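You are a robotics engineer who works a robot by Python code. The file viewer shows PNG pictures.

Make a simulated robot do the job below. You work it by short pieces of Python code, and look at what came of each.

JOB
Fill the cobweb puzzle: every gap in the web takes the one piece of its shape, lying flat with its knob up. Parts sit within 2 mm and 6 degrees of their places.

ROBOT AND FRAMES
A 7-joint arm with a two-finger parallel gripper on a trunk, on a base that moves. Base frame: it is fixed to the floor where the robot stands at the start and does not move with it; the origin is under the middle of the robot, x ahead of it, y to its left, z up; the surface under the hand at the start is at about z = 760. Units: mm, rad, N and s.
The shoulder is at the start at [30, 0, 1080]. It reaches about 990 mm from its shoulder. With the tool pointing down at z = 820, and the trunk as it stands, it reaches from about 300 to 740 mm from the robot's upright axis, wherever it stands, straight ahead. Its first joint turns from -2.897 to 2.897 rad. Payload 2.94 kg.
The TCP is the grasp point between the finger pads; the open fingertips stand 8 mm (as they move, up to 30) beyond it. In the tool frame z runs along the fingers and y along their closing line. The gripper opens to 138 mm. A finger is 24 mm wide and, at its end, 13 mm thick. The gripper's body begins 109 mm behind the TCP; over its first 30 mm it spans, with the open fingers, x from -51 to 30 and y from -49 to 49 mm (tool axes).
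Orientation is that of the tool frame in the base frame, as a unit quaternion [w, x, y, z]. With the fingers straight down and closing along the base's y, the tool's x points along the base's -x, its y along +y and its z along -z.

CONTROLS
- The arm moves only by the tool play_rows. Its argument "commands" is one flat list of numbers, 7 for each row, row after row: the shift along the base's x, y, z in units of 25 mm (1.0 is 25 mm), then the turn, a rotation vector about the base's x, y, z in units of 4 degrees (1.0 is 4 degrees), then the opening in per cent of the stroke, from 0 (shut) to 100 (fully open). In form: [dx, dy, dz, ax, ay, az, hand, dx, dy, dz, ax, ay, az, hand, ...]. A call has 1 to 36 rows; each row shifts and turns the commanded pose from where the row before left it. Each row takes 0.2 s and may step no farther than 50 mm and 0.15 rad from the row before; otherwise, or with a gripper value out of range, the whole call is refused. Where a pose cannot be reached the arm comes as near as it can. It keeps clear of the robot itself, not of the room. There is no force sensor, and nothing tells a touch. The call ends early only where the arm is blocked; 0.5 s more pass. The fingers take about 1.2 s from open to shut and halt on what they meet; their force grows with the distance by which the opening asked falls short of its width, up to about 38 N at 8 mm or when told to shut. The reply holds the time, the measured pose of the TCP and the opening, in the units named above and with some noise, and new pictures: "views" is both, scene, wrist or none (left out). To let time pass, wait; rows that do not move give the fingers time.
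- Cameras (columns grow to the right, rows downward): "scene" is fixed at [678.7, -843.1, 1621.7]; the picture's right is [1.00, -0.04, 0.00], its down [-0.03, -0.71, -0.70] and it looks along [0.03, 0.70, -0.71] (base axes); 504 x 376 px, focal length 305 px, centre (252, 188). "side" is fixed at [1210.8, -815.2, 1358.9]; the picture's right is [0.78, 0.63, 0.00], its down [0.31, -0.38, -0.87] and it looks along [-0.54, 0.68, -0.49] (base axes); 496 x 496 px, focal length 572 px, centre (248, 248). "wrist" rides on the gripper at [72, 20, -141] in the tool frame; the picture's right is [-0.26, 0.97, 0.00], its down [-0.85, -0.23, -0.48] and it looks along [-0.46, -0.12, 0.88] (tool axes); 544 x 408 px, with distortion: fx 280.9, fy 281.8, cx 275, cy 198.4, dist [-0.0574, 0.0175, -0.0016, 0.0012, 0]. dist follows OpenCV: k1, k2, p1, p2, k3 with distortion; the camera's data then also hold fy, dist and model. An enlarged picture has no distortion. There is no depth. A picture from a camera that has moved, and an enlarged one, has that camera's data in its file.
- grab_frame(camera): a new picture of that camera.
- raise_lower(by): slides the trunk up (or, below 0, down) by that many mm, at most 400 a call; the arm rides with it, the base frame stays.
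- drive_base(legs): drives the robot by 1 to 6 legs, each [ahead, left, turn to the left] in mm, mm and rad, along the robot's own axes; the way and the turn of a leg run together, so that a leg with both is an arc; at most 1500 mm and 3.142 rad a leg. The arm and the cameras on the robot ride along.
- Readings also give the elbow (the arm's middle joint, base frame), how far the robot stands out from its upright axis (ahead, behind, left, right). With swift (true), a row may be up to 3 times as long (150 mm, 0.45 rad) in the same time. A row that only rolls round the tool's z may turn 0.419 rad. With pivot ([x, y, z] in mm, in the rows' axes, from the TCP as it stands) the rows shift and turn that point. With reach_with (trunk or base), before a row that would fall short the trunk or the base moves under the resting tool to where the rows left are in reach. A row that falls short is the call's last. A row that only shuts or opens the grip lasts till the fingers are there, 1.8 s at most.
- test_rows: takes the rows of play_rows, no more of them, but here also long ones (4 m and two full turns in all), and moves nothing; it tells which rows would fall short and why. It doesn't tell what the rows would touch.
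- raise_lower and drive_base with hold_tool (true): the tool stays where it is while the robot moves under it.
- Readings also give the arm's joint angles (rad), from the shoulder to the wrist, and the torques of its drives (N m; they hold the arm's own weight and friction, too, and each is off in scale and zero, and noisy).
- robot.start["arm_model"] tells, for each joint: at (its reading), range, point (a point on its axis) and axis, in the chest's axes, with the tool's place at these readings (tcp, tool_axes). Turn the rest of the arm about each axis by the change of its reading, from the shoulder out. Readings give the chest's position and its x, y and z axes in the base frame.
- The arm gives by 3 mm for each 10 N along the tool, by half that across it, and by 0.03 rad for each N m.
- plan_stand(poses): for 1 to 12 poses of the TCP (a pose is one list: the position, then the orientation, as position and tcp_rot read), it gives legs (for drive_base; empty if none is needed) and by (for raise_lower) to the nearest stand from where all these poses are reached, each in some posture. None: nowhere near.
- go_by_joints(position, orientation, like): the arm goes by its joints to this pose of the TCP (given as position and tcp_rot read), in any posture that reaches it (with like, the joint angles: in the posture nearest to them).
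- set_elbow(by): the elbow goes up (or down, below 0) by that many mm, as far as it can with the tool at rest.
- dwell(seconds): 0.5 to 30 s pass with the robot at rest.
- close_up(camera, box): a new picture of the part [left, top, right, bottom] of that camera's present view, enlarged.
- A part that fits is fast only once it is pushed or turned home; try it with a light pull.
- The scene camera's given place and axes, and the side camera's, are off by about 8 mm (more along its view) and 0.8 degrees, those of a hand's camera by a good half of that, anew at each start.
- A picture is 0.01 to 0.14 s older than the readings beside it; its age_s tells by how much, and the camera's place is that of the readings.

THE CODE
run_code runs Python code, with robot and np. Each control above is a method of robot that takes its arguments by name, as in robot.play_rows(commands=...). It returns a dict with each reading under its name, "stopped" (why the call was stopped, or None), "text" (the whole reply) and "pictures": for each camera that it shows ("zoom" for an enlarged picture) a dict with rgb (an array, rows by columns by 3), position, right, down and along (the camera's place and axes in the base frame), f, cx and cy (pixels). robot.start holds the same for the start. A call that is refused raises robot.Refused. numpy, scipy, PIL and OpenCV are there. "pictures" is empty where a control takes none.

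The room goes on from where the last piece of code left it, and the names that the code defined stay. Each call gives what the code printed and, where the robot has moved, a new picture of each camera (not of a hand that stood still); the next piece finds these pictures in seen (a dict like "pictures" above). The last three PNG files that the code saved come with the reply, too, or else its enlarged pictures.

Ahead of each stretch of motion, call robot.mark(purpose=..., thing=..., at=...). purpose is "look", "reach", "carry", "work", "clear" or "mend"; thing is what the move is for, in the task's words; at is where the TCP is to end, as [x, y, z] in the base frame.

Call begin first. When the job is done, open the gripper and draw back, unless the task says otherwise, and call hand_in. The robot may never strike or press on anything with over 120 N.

Request:
begin()

```text
The code runs in /workdir/runs/start0.
clock: 0.0
position: [427.5, 62.0, 1019.2]
tcp_rot: [0.0, 0.0, 1.0, -0.001]
opening: 137.9
joint angles: [-0.169, 0.131, -0.017, 1.951, 0.002, 1.059, 0.152]
joint torques: [-0.53, -9.37, -0.89, -7.78, -0.15, 0.1, -0.03]
elbow: [111.2, 14.1, 1431.5]
trunk travel left (down, up): [-300.0, 154.0]
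robot x, y, heading: [-1.9, -2.3, 0.001]
stands out: [479.0, 283.0, 283.0, 283.0]
chest position: [-0.2, -0.2, 1080.4]
chest axes: [[1.0, 0.0, 0.0], [0.0, 1.0, 0.0], [0.0, 0.0, 1.0]]
at 0 s; pictures: scene, wrist, side
```

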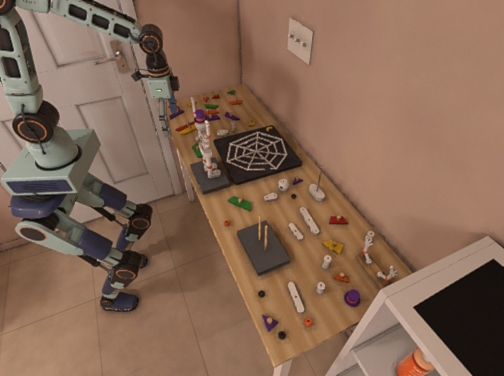

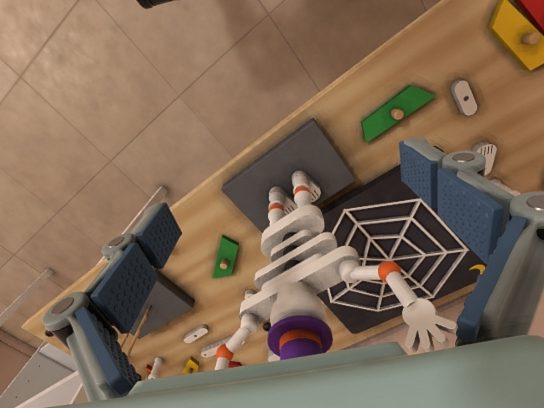

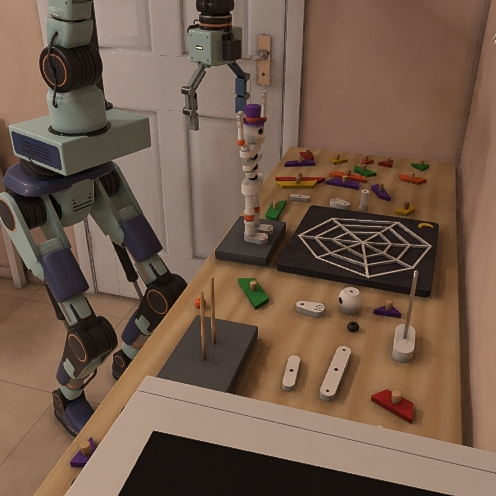

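```python
from PIL import Image
import cv2, json
print(robot.start.keys())
print(robot.start["arm_model"])
for k,v in robot.start["pictures"].items():
    print(k,{a:(b if a!='rgb' else b.shape) for a,b in v.items()})
def save(p,name):
    Image.fromarray(p['rgb'] if isinstance(p,dict) else p).save(name)
r=robot.close_up(camera="scene",box=[160,80,320,200]); z1=r['pictures']['zoom']; save(z1,'a.png')
print({a:(b if a!='rgb' else b.shape) for a,b in z1.items()})
r=robot.close_up(camera="scene",box=[200,170,420,360]); z2=r['pictures']['zoom']; save(z2,'b.png')
r=robot.close_up(camera="side",box=[260,130,460,310]); z3=r['pictures']['zoom']; save(z3,'c.png')
print({a:(b if a!='rgb' else b.shape) for a,b in z3.items()})
```

```text
dict_keys(['stopped', 'text', 'clock', 'position', 'tcp_rot', 'opening', 'joint angles', 'joint torques', 'elbow', 'trunk travel left (down, up)', 'robot x, y, heading', 'stands out', 'chest position', 'chest axes', 'pictures', 'arm_model'])
{'at': [-0.16947, 0.13038, -0.01676, 1.95075, 0.00227, 1.06029, 0.15167], 'range': [[-2.86234, 2.86234], [-1.46608, 2.05949], [-2.56563, 2.56563], [0.03491, 2.56563], [-2.86234, 2.86234], [-2.00713, 2.00713], [-3.00197, 3.00197]], 'point': [[30.0, 0.0, -140.0], [30.0, 0.0, 0.0], [43.9, 2.4, 107.1], [109.7, 13.0, 352.5], [222.8, 30.4, 327.6], [428.1, 61.7, 211.4], [428.1, 61.7, 141.4]], 'axis': [[0.0, 0.0, -1.0], [-0.1686, 0.9857, 0.0], [0.1282, 0.0219, 0.9915], [-0.1522, 0.9884, -0.0022], [0.8626, 0.1317, -0.4885], [-0.1511, 0.9885, -0.0003], [0.0002, -0.0002, -1.0]], 'slides': [False, False, False, False, False, False, False], 'tcp': [428.1, 61.7, -60.6], 'tool_axes': [[-1.0, -0.0001, -0.0002], [-0.0001, 1.0, -0.0002], [0.0002, -0.0002, -1.0]]}
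scene {'position': array([ 678.7, -843.1, 1621.7]), 'right': array([ 0.999 , -0.0446,  0.    ]), 'down': array([-0.0319, -0.7143, -0.6991]), 'along': array([ 0.0312,  0.6984, -0.715 ]), 'f': 304.7, 'cx': 252.0, 'cy': 188.0, 'age_s': 0.053, 'rgb': (376, 504, 3)}
wrist {'position': array([ 354.7,   80.9, 1160.6]), 'right': array([2.615e-01, 9.652e-01, 4.000e-04]), 'down': array([ 0.8481, -0.2301,  0.4773]), 'along': array([ 0.4608, -0.1245, -0.8788]), 'f': 280.9, 'cx': 275.0, 'cy': 198.4, 'fy': 281.8, 'dist': array([-0.0574,  0.0175, -0.0016,  0.0012,  0.    ]), 'model': 'radial', 'age_s': 0.029, 'rgb': (408, 544, 3)}
side {'position': array([1210.8, -815.2, 1358.9]), 'right': array([0.7805, 0.6252, 0.    ]), 'down': array([ 0.3065, -0.3827, -0.8716]), 'along': array([-0.5449,  0.6802, -0.4903]), 'f': 571.8, 'cx': 248.0, 'cy': 248.0, 'age_s': 0.049, 'rgb': (496, 496, 3)}
{'position': array([ 678.7, -843.1, 1621.7]), 'right': array([ 0.999 , -0.0446,  0.    ]), 'down': array([-0.0319, -0.7143, -0.6991]), 'along': array([ 0.0312,  0.6984, -0.715 ]), 'f': 954.6, 'cx': 289.6, 'cy': 338.4, 'age_s': 0.053, 'rgb': (376, 504, 3)}
{'position': array([1210.8, -815.2, 1358.9]), 'right': array([0.7805, 0.6252, 0.    ]), 'down': array([ 0.3065, -0.3827, -0.8716]), 'along': array([-0.5449,  0.6802, -0.4903]), 'f': 1418.2, 'cx': -29.8, 'cy': 317.4, 'age_s': 0.049, 'rgb': (496, 496, 3)}
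at 0 s; pictures: a.png, b.png, c.png
```

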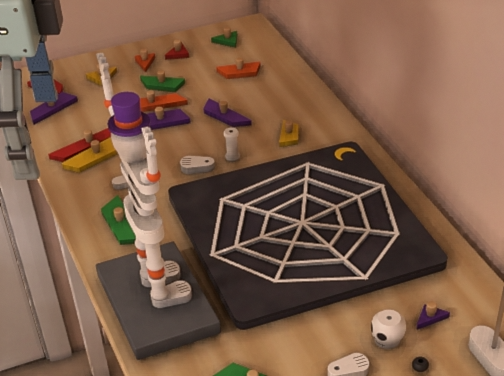

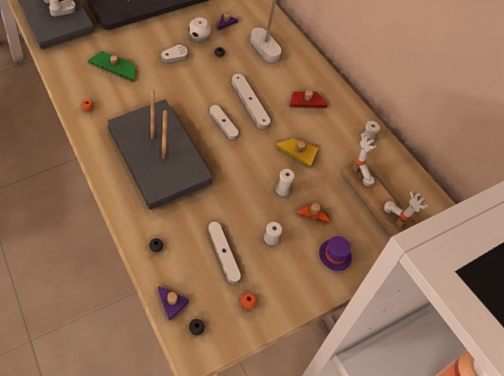

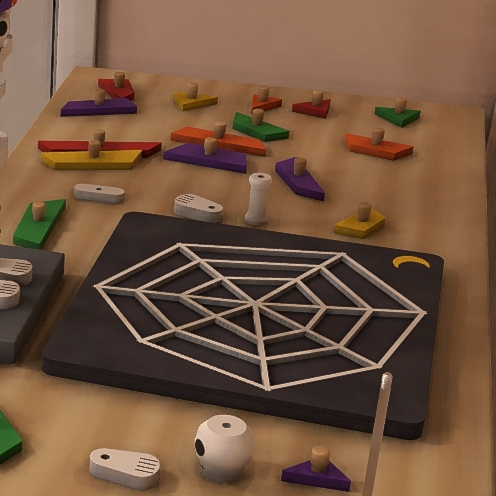

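```python
def proj(p,P):
    P=np.asarray(P,float); d=P-p['position']
    x=d@p['right']; y=d@p['down']; z=d@p['along']
    x=x/z; y=y/z
    if 'dist' in p and p['dist'] is not None:
        k1,k2,p1,p2,k3=p['dist']; r2=x*x+y*y
        rad=1+k1*r2+k2*r2**2+k3*r2**3
        x,y=x*rad+2*p1*x*y+p2*(r2+2*x*x), y*rad+p1*(r2+2*y*y)+2*p2*x*y
    return np.stack([p['f']*x+p['cx'],p.get('fy',p['f'])*y+p['cy']],-1)
def ray(p,uv):
    uv=np.asarray(uv,float)
    x=(uv[...,0]-p['cx'])/p['f']; y=(uv[...,1]-p['cy'])/p.get('fy',p['f'])
    if 'dist' in p and p['dist'] is not None:
        k1,k2,p1,p2,k3=p['dist']; x0,y0=x.copy(),y.copy()
        for i in range(20):
            r2=x*x+y*y; rad=1+k1*r2+k2*r2**2+k3*r2**3
            x,y=(x0-(2*p1*x*y+p2*(r2+2*x*x)))/rad,(y0-(p1*(r2+2*y*y)+2*p2*x*y))/rad
    return x[...,None]*p['right']+y[...,None]*p['down']+p['along']
def bp(p,uv,z):
    d=ray(p,uv); t=(z-p['position'][2])/d[...,2]
    return p['position']+d*np.asarray(t)[...,None]
def ortho(pics,x0,x1,y0,y1,z,s=2):
    # image: right=+x, up=+y
    xs=np.arange(x0,x1,1/s); ys=np.arange(y1,y0,-1/s)
    X,Y=np.meshgrid(xs,ys); P=np.stack([X,Y,np.full_like(X,z)],-1)
    acc=np.zeros(X.shape+(3,)); W=np.zeros(X.shape)
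    for p in pics:
        uv=proj(p,P).astype(np.float32); h,w=p['rgb'].shape[:2]
        im=cv2.remap(p['rgb'],uv[...,0],uv[...,1],cv2.INTER_CUBIC)
        m=np.clip(np.minimum(np.minimum(uv[...,0]-1,w-2-uv[...,0]),np.minimum(uv[...,1]-1,h-2-uv[...,1])),0,20)*(((P-p['position'])@p['along'])>0)
        acc+=im*m[...,None]; W+=m
    return (acc/np.maximum(W,1e-6)[...,None]).clip(0,255).astype(np.uint8)
def grid(im,x0,y1,s,step=50):
    im=im.copy(); h,w=im.shape[:2]
    for x in np.arange(np.ceil(x0/step)*step,x0+w/s,step):
        u=int((x-x0)*s); cv2.line(im,(u,0),(u,8),(0,255,255),1); cv2.putText(im,str(int(x)),(u+2,20),0,0.4,(0,255,255),1)
    for y in np.arange(np.floor(y1/step)*step,y1-h/s,-step):
        v=int((y1-y)*s); cv2.line(im,(0,v),(8,v),(0,255,255),1); cv2.putText(im,str(int(y)),(10,v+4),0,0.4,(0,255,255),1)
    return im
SC=[]
for l in range(150,420,70):
    for t in range(75,370,52):
        if l>290+ (t-75)*0.8 or l+84<150+(t-150)*0.5: continue
        r=robot.close_up(camera="scene",box=[l,t,l+84,min(t+63,376)]); SC.append(r['pictures']['zoom'])
SD=[]
for l in range(60,470,70):
    for t in range(135,480,70):
        if l+83<300-(t+83-140)*0.75: continue
        r=robot.close_up(camera="side",box=[l,t,min(l+83,496),min(t+83,496)]); SD.append(r['pictures']['zoom'])
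print(len(SC),len(SD),r['clock'] if 'clock' in r else r)
o=ortho(SC,380,1000,-700,720,768,1); save(grid(o,380,720,1),'a.png')
o=ortho(SD,380,1000,-700,720,768,1); save(grid(o,380,720,1),'b.png')
```

```text
21 27 {'stopped': None, 'text': '5.98 times; it has an f, cx and cy of its own', '5.98 times; it has an f, cx and cy of its own': '', 'pictures': {'zoom': {'position': array([1210.8, -815.2, 1358.9]), 'right': array([0.7805, 0.6252, 0.    ]), 'down': array([ 0.3065, -0.3827, -0.8716]), 'along': array([-0.5449,  0.6802, -0.4903]), 'f': 3417.3, 'cx': -968.1, 'cy': -986.0, 'age_s': 0.049, 'rgb': array([[[137,  31,  23],
        [136,  30,  23],
        [136,  30,  24],
        ...,
        [175, 136, 111],
        [173, 134, 109],
        [172, 133, 108]],

       [[135,  30,  23],
        [135,  30,  23],
        [135,  30,  23],
        ...,
        [175, 136, 112],
        [173, 135, 110],
        [174, 136, 111]],

       [[135,  31,  23],
        [134,  30,  23],
        [136,  31,  25],
        ...,
        [174, 136, 111],
        [173, 136, 110],
        [174, 136, 110]],

       ...,

       [[ 24,  19,  15],
        [ 23,  19,  14],
        [ 23,  18,  14],
        ...,
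        [175, 149, 133],
        [174, 149, 132],
        [174, 148, 132]],

       [[ 23,  19,  15],
        [ 23,  18,  14],
        [ 23,  17,  13],
        ...,
        [175, 148, 132],
        [173, 146, 130],
        [174, 147, 131]],

       [[ 22,  17,  14],
        [ 24,  18,  16],
        [ 24,  18,  14],
        ...,
        [174, 147, 131],
        [173, 146, 129],
        [174, 147, 131]]], shape=(496, 496, 3), dtype=uint8)}}}
at 0 s; pictures: a.png, b.png
```

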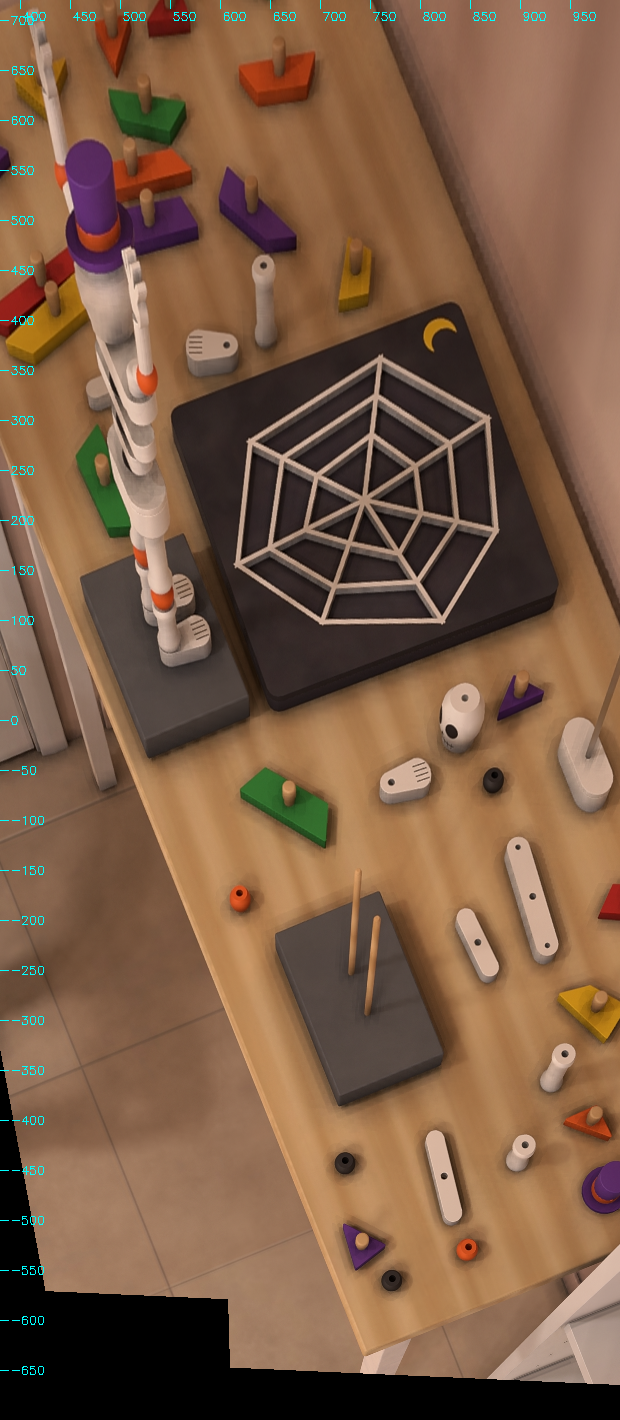

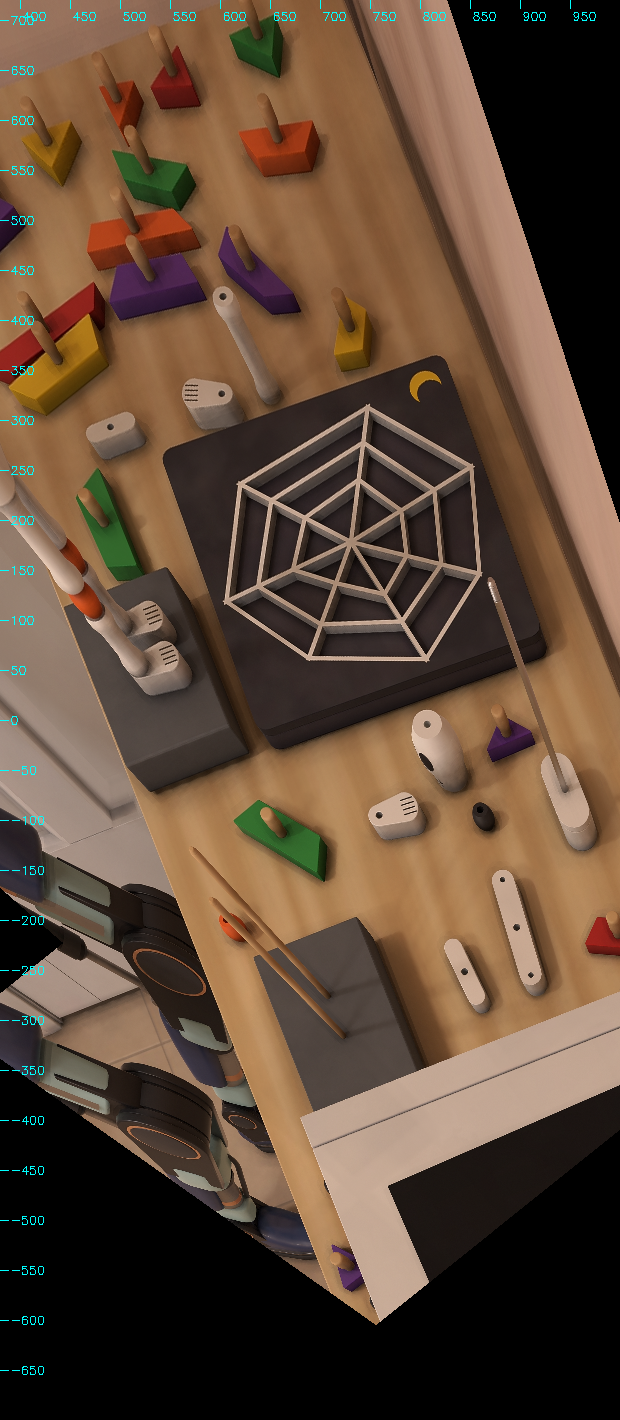

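```python
o=ortho(SC,250,900,100,820,768,1.6); save(grid(o,250,820,1.6),'a.png')
o=ortho(SC,550,1200,-680,100,768,1.6); save(grid(o,550,100,1.6),'b.png')
W0=robot.grab_frame(camera='wrist')['pictures']['wrist']
save(cv2.resize(W0['rgb'],None,fx=2.4,fy=2.4,interpolation=cv2.INTER_CUBIC),'c.png')
```

```text
at 0 s; pictures: a.png, b.png, c.png
```

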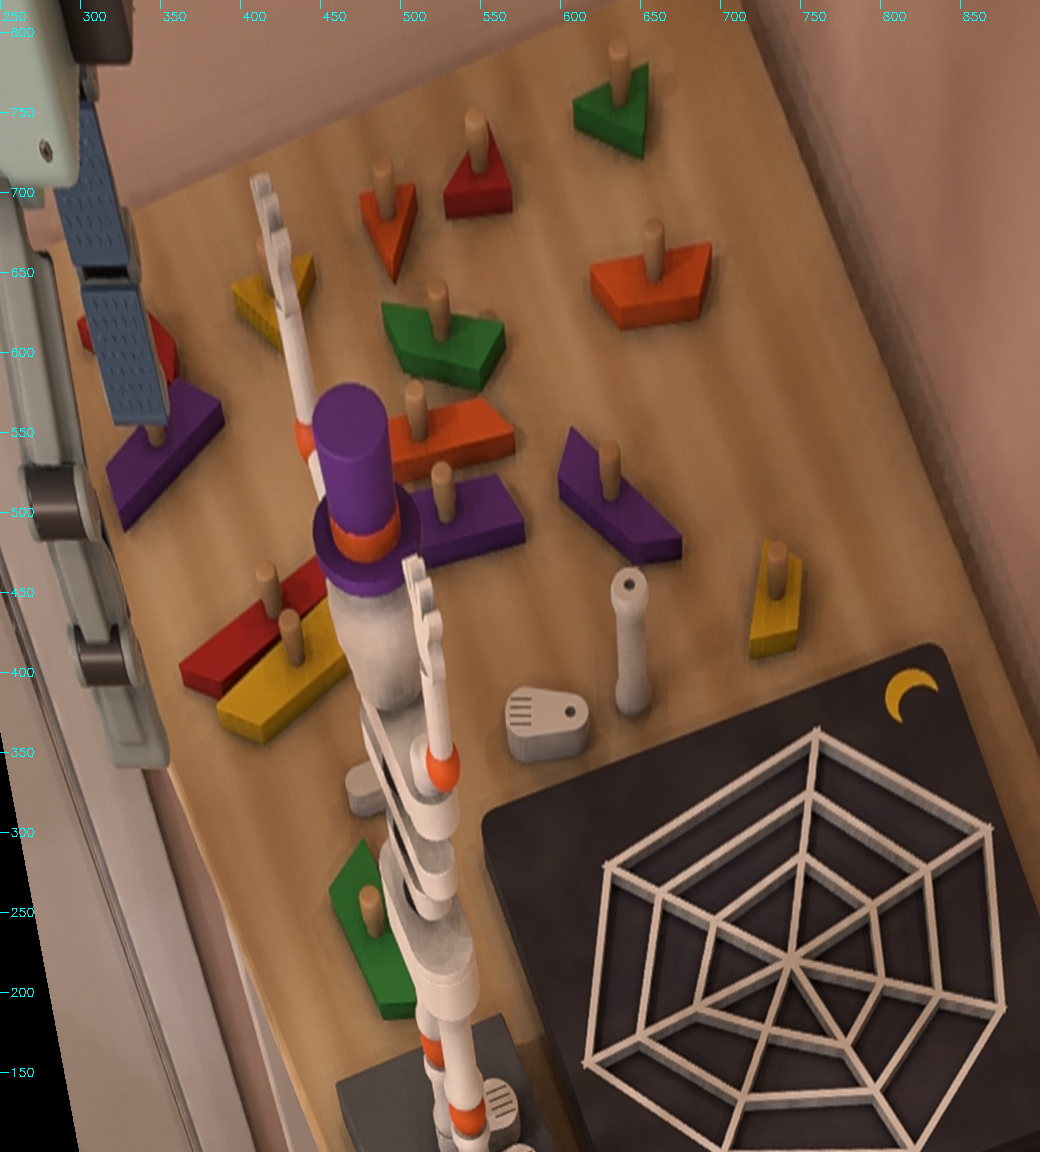

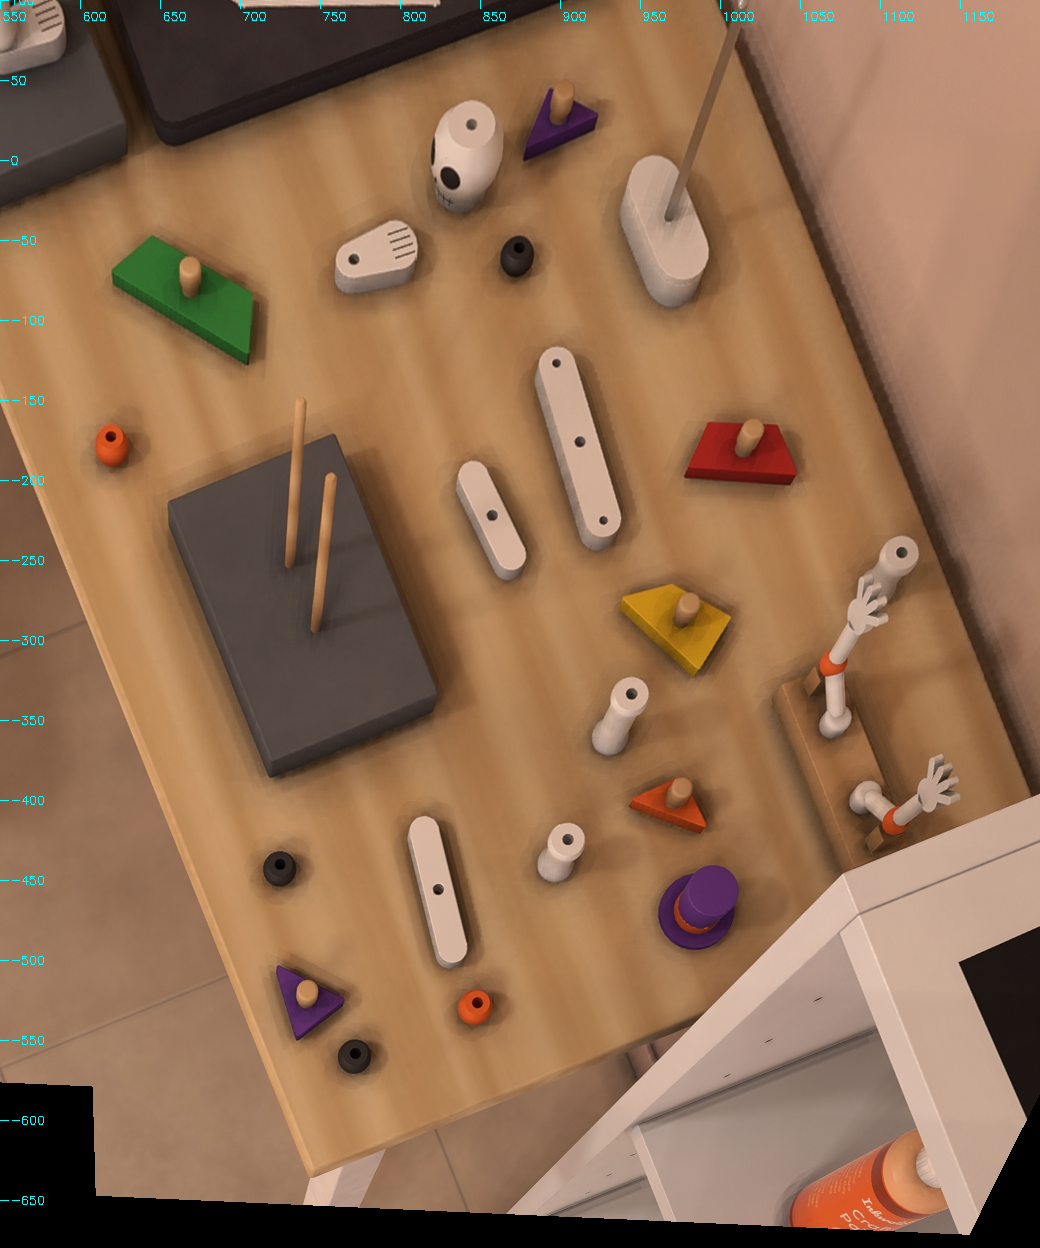

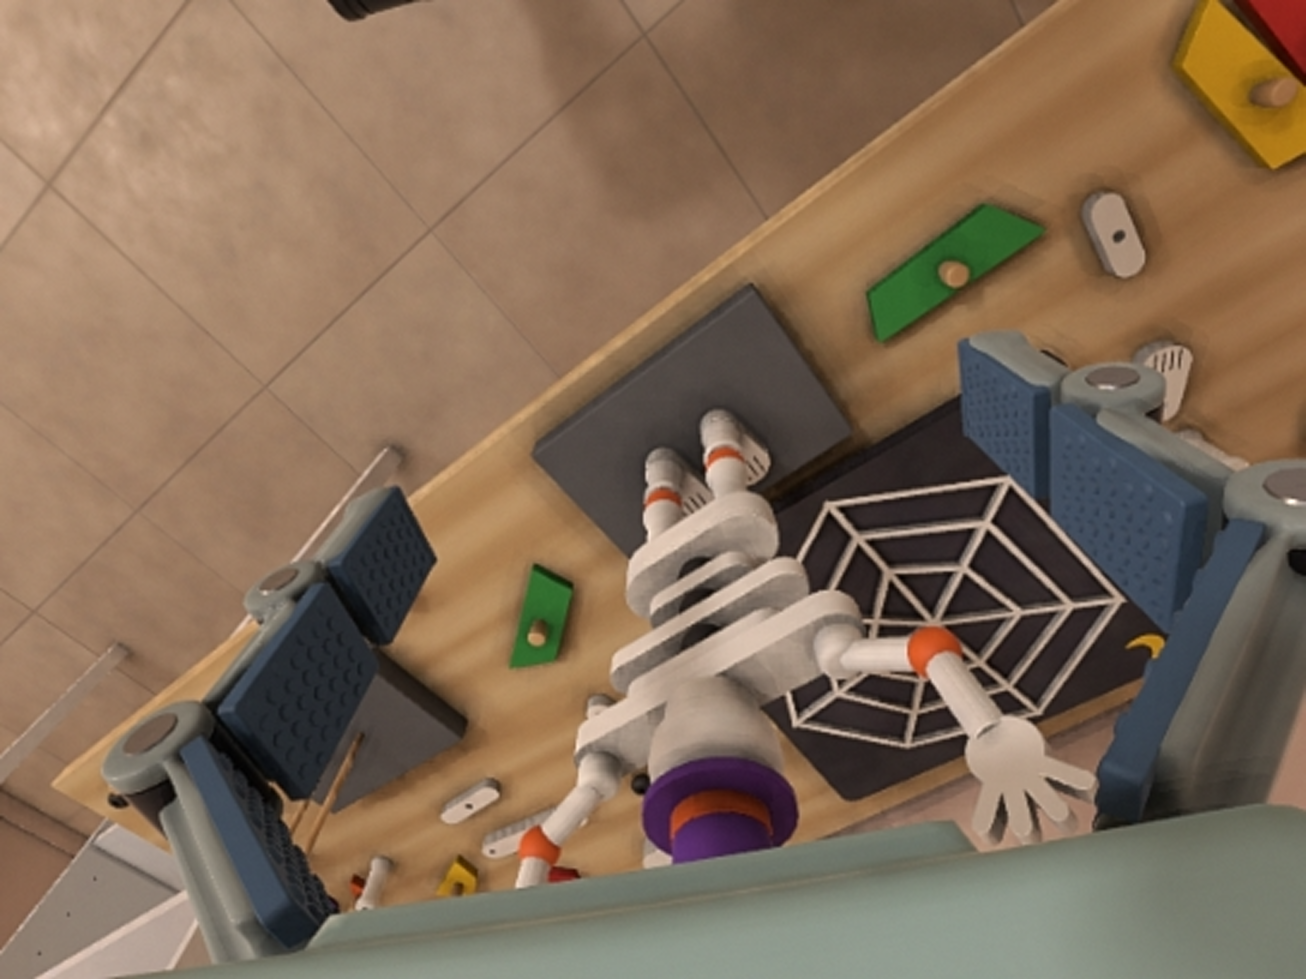

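```python
def zoom(cam,box): return robot.close_up(camera=cam,box=[float(b) for b in box])['pictures']['zoom']
za=zoom('side',[170,70,330,270]); zb=zoom('scene',[150,80,250,200]); 
save(np.hstack([cv2.resize(za['rgb'],(int(za['rgb'].shape[1]*900/za['rgb'].shape[0]),900),interpolation=cv2.INTER_CUBIC),cv2.resize(zb['rgb'],(int(zb['rgb'].shape[1]*900/zb['rgb'].shape[0]),900),interpolation=cv2.INTER_CUBIC)]),'a.png')
print(za['rgb'].shape,zb['rgb'].shape)
S0=robot.grab_frame(camera='scene')['pictures']['scene']; D0=robot.grab_frame(camera='side')['pictures']['side']
save(cv2.resize(S0['rgb'],None,fx=2.5,fy=2.5,interpolation=cv2.INTER_CUBIC),'b.png')
save(cv2.resize(D0['rgb'],None,fx=2.2,fy=2.2,interpolation=cv2.INTER_CUBIC),'c.png')
```

```text
(496, 496, 3) (376, 504, 3)
at 0 s; pictures: b.png, c.png
```

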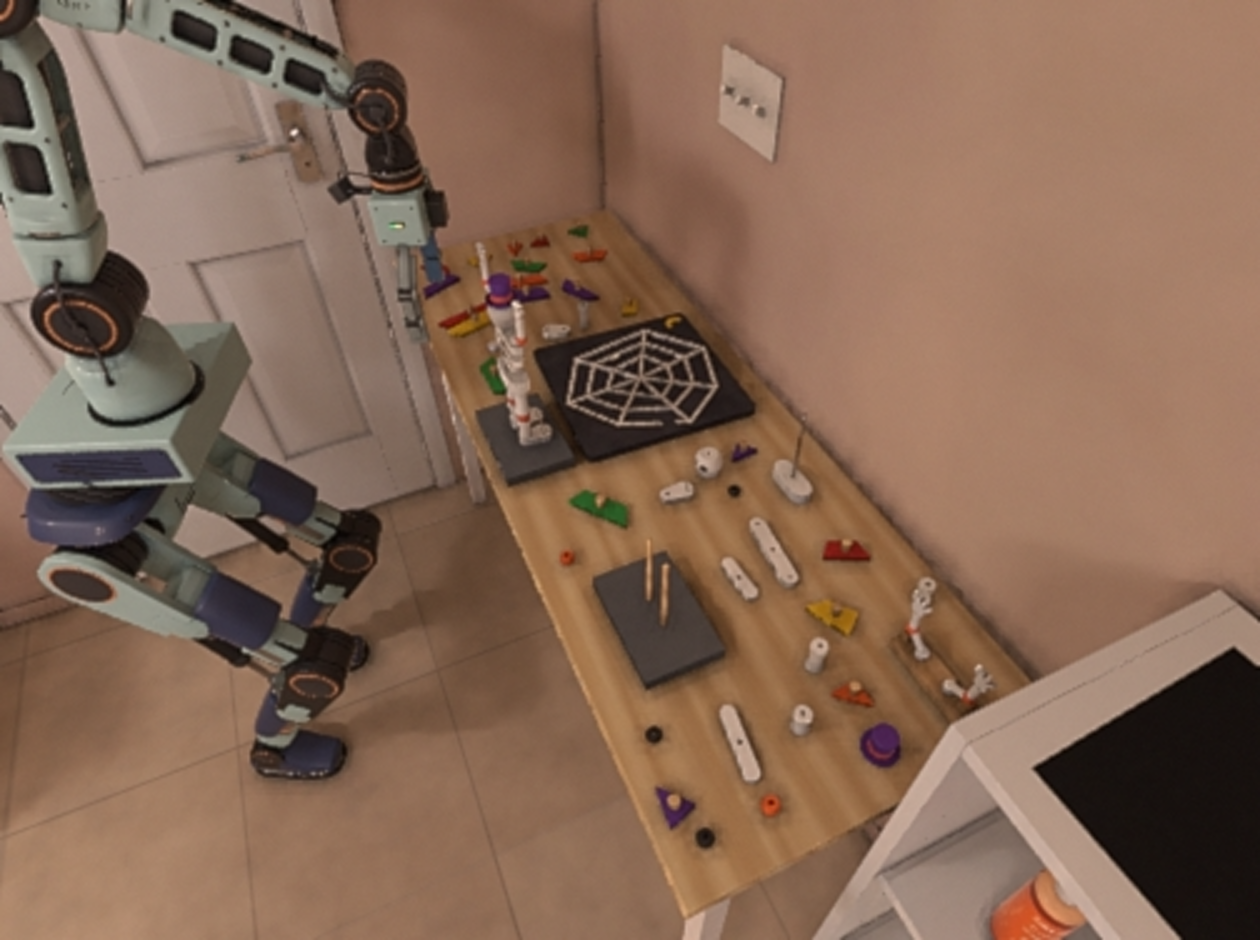

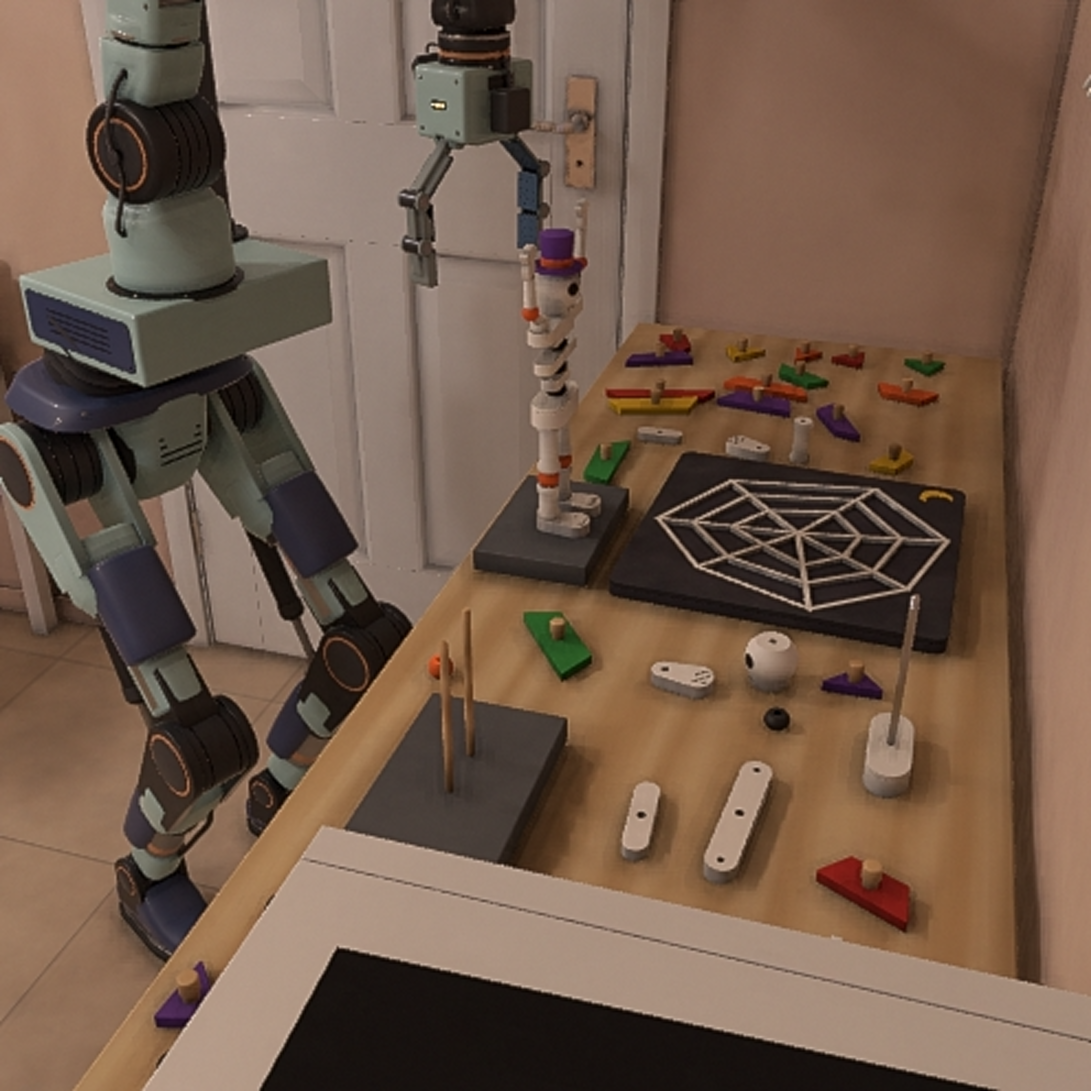

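```python
WR=[]
for l in range(0,500,75):
    for t in range(0,380,56):
        WR.append(zoom('wrist',[min(l,544-91),min(t,408-68),min(l,544-91)+91,min(t,408-68)+68]))
print(WR[0]['f'],WR[0]['rgb'].shape)
o=ortho(WR,380,950,-150,480,780,1.8); save(grid(o,380,480,1.8),'a.png')
o=ortho(SC,520,950,-20,420,780,2.4); save(grid(o,520,420,2.4),'b.png')
o=ortho(SD,520,950,-40,400,780,2.4); save(grid(o,520,400,2.4),'c.png')
```

```text
1543.9 (410, 544, 3)
at 0 s; pictures: a.png, b.png, c.png
```

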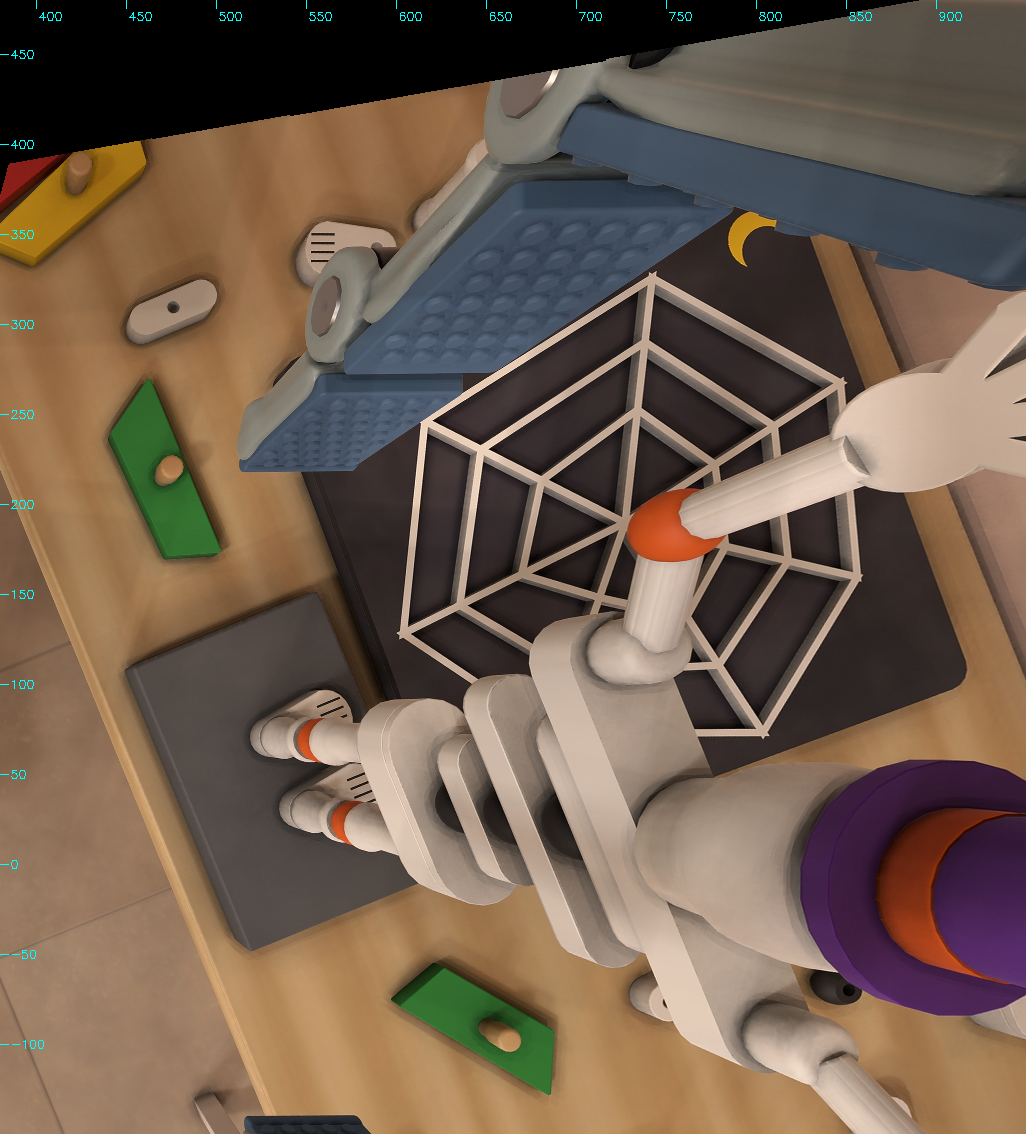

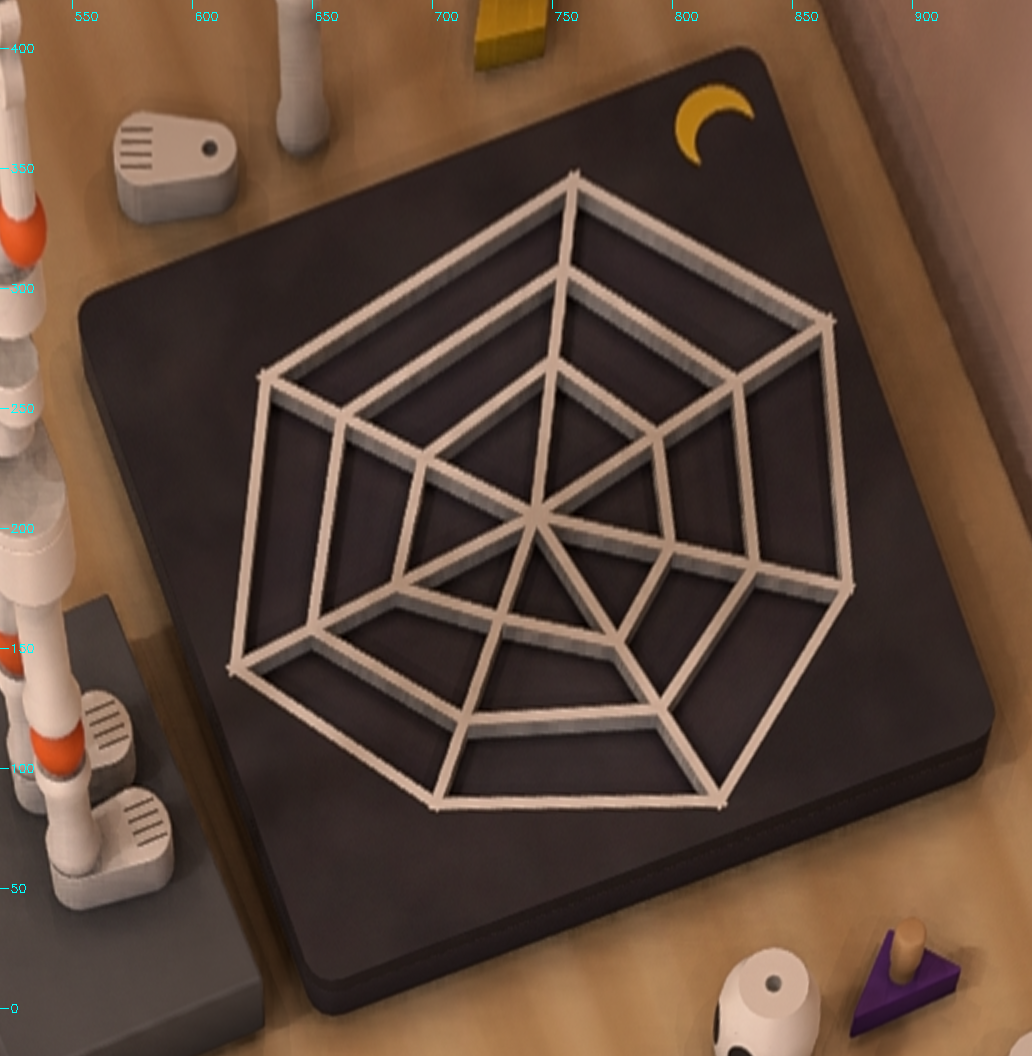

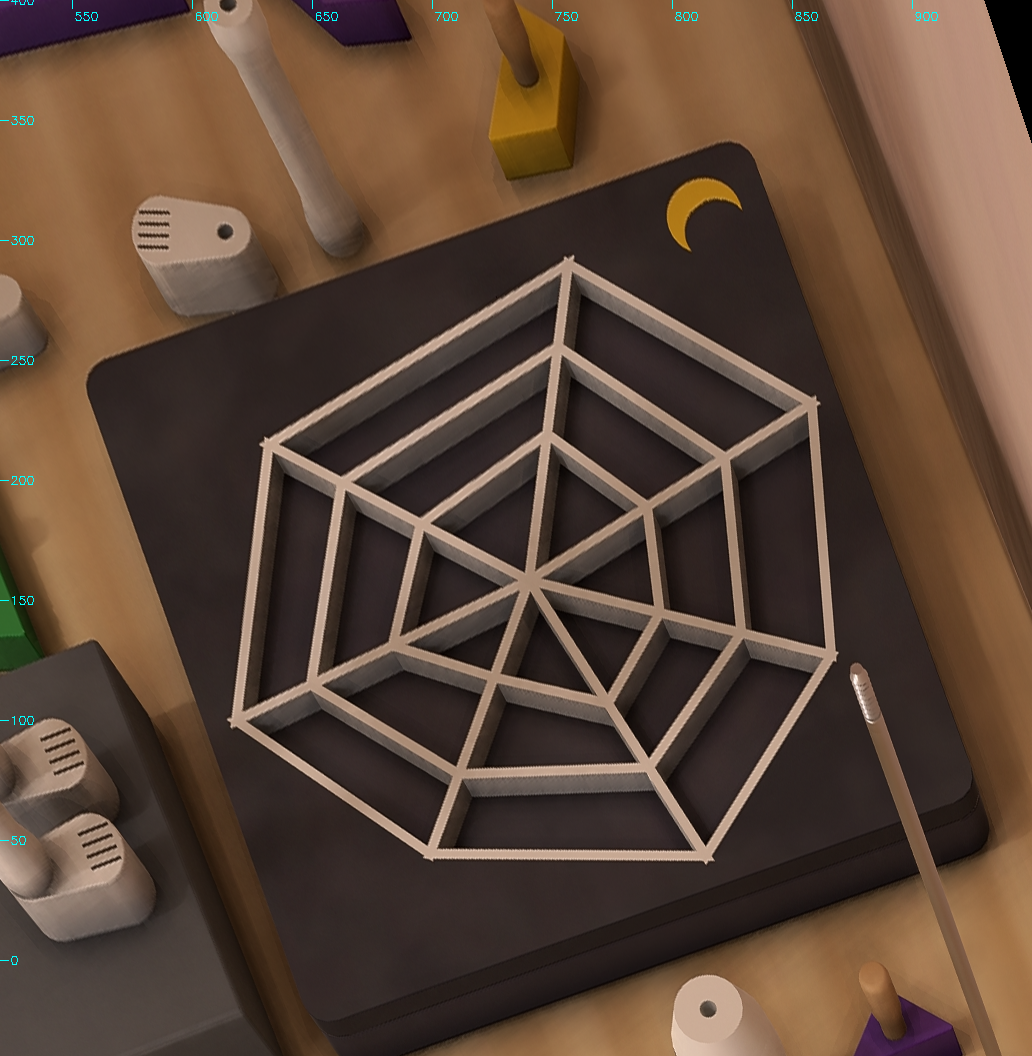

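```python
def virt(pics,box,base,k):
    # stitch zoom tiles to a virtual enlarged picture of the base camera (no distortion)
    l,t,r_,b=box
    v=dict(position=base['position'],right=base['right'],down=base['down'],along=base['along'],f=base['f']*k,cx=(base['cx']-l)*k,cy=(base['cy']-t)*k)
    U,V=np.meshgrid(np.arange(int((r_-l)*k)),np.arange(int((b-t)*k)))
    P=v['position']+1000*ray(v,np.stack([U,V],-1))
    acc=np.zeros(U.shape+(3,)); W=np.zeros(U.shape)
    for p in pics:
        uv=proj(p,P).astype(np.float32); h,w=p['rgb'].shape[:2]
        m=np.clip(np.minimum(np.minimum(uv[...,0]-1,w-2-uv[...,0]),np.minimum(uv[...,1]-1,h-2-uv[...,1])),0,20)
        if m.max()<=0: continue
        im=cv2.remap(p['rgb'],uv[...,0],uv[...,1],cv2.INTER_CUBIC)
        acc+=im*m[...,None]; W+=m
    v['rgb']=(acc/np.maximum(W,1e-6)[...,None]).clip(0,255).astype(np.uint8)
    return v
def tiles(cam,box):
    w,h={'side':(83,83),'scene':(84,63),'wrist':(91,68)}[cam]; Wd,Hd={'side':(496,496),'scene':(504,376),'wrist':(544,408)}[cam]
    l,t,r_,b=box; out=[]
    nx=max(1,int(np.ceil((r_-l-8)/(w-8)))); ny=max(1,int(np.ceil((b-t-8)/(h-8))))
    for x in (np.linspace(l,r_-w,nx) if nx>1 else [(l+r_-w)/2]):
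        for y in (np.linspace(t,b-h,ny) if ny>1 else [(t+b-h)/2]):
            x_=min(max(x,0),Wd-w); y_=min(max(y,0),Hd-h)
            out.append(zoom(cam,[x_,y_,x_+w,y_+h]))
    return out
bx=[170,0,330,280]; VD=virt(tiles('side',bx),bx,D0,4.5); save(VD,'a.png')
bx=[120,20,260,200]; VS=virt(tiles('scene',bx),bx,S0,6); save(VS,'b.png')
```

```text
at 0 s; pictures: a.png, b.png
```

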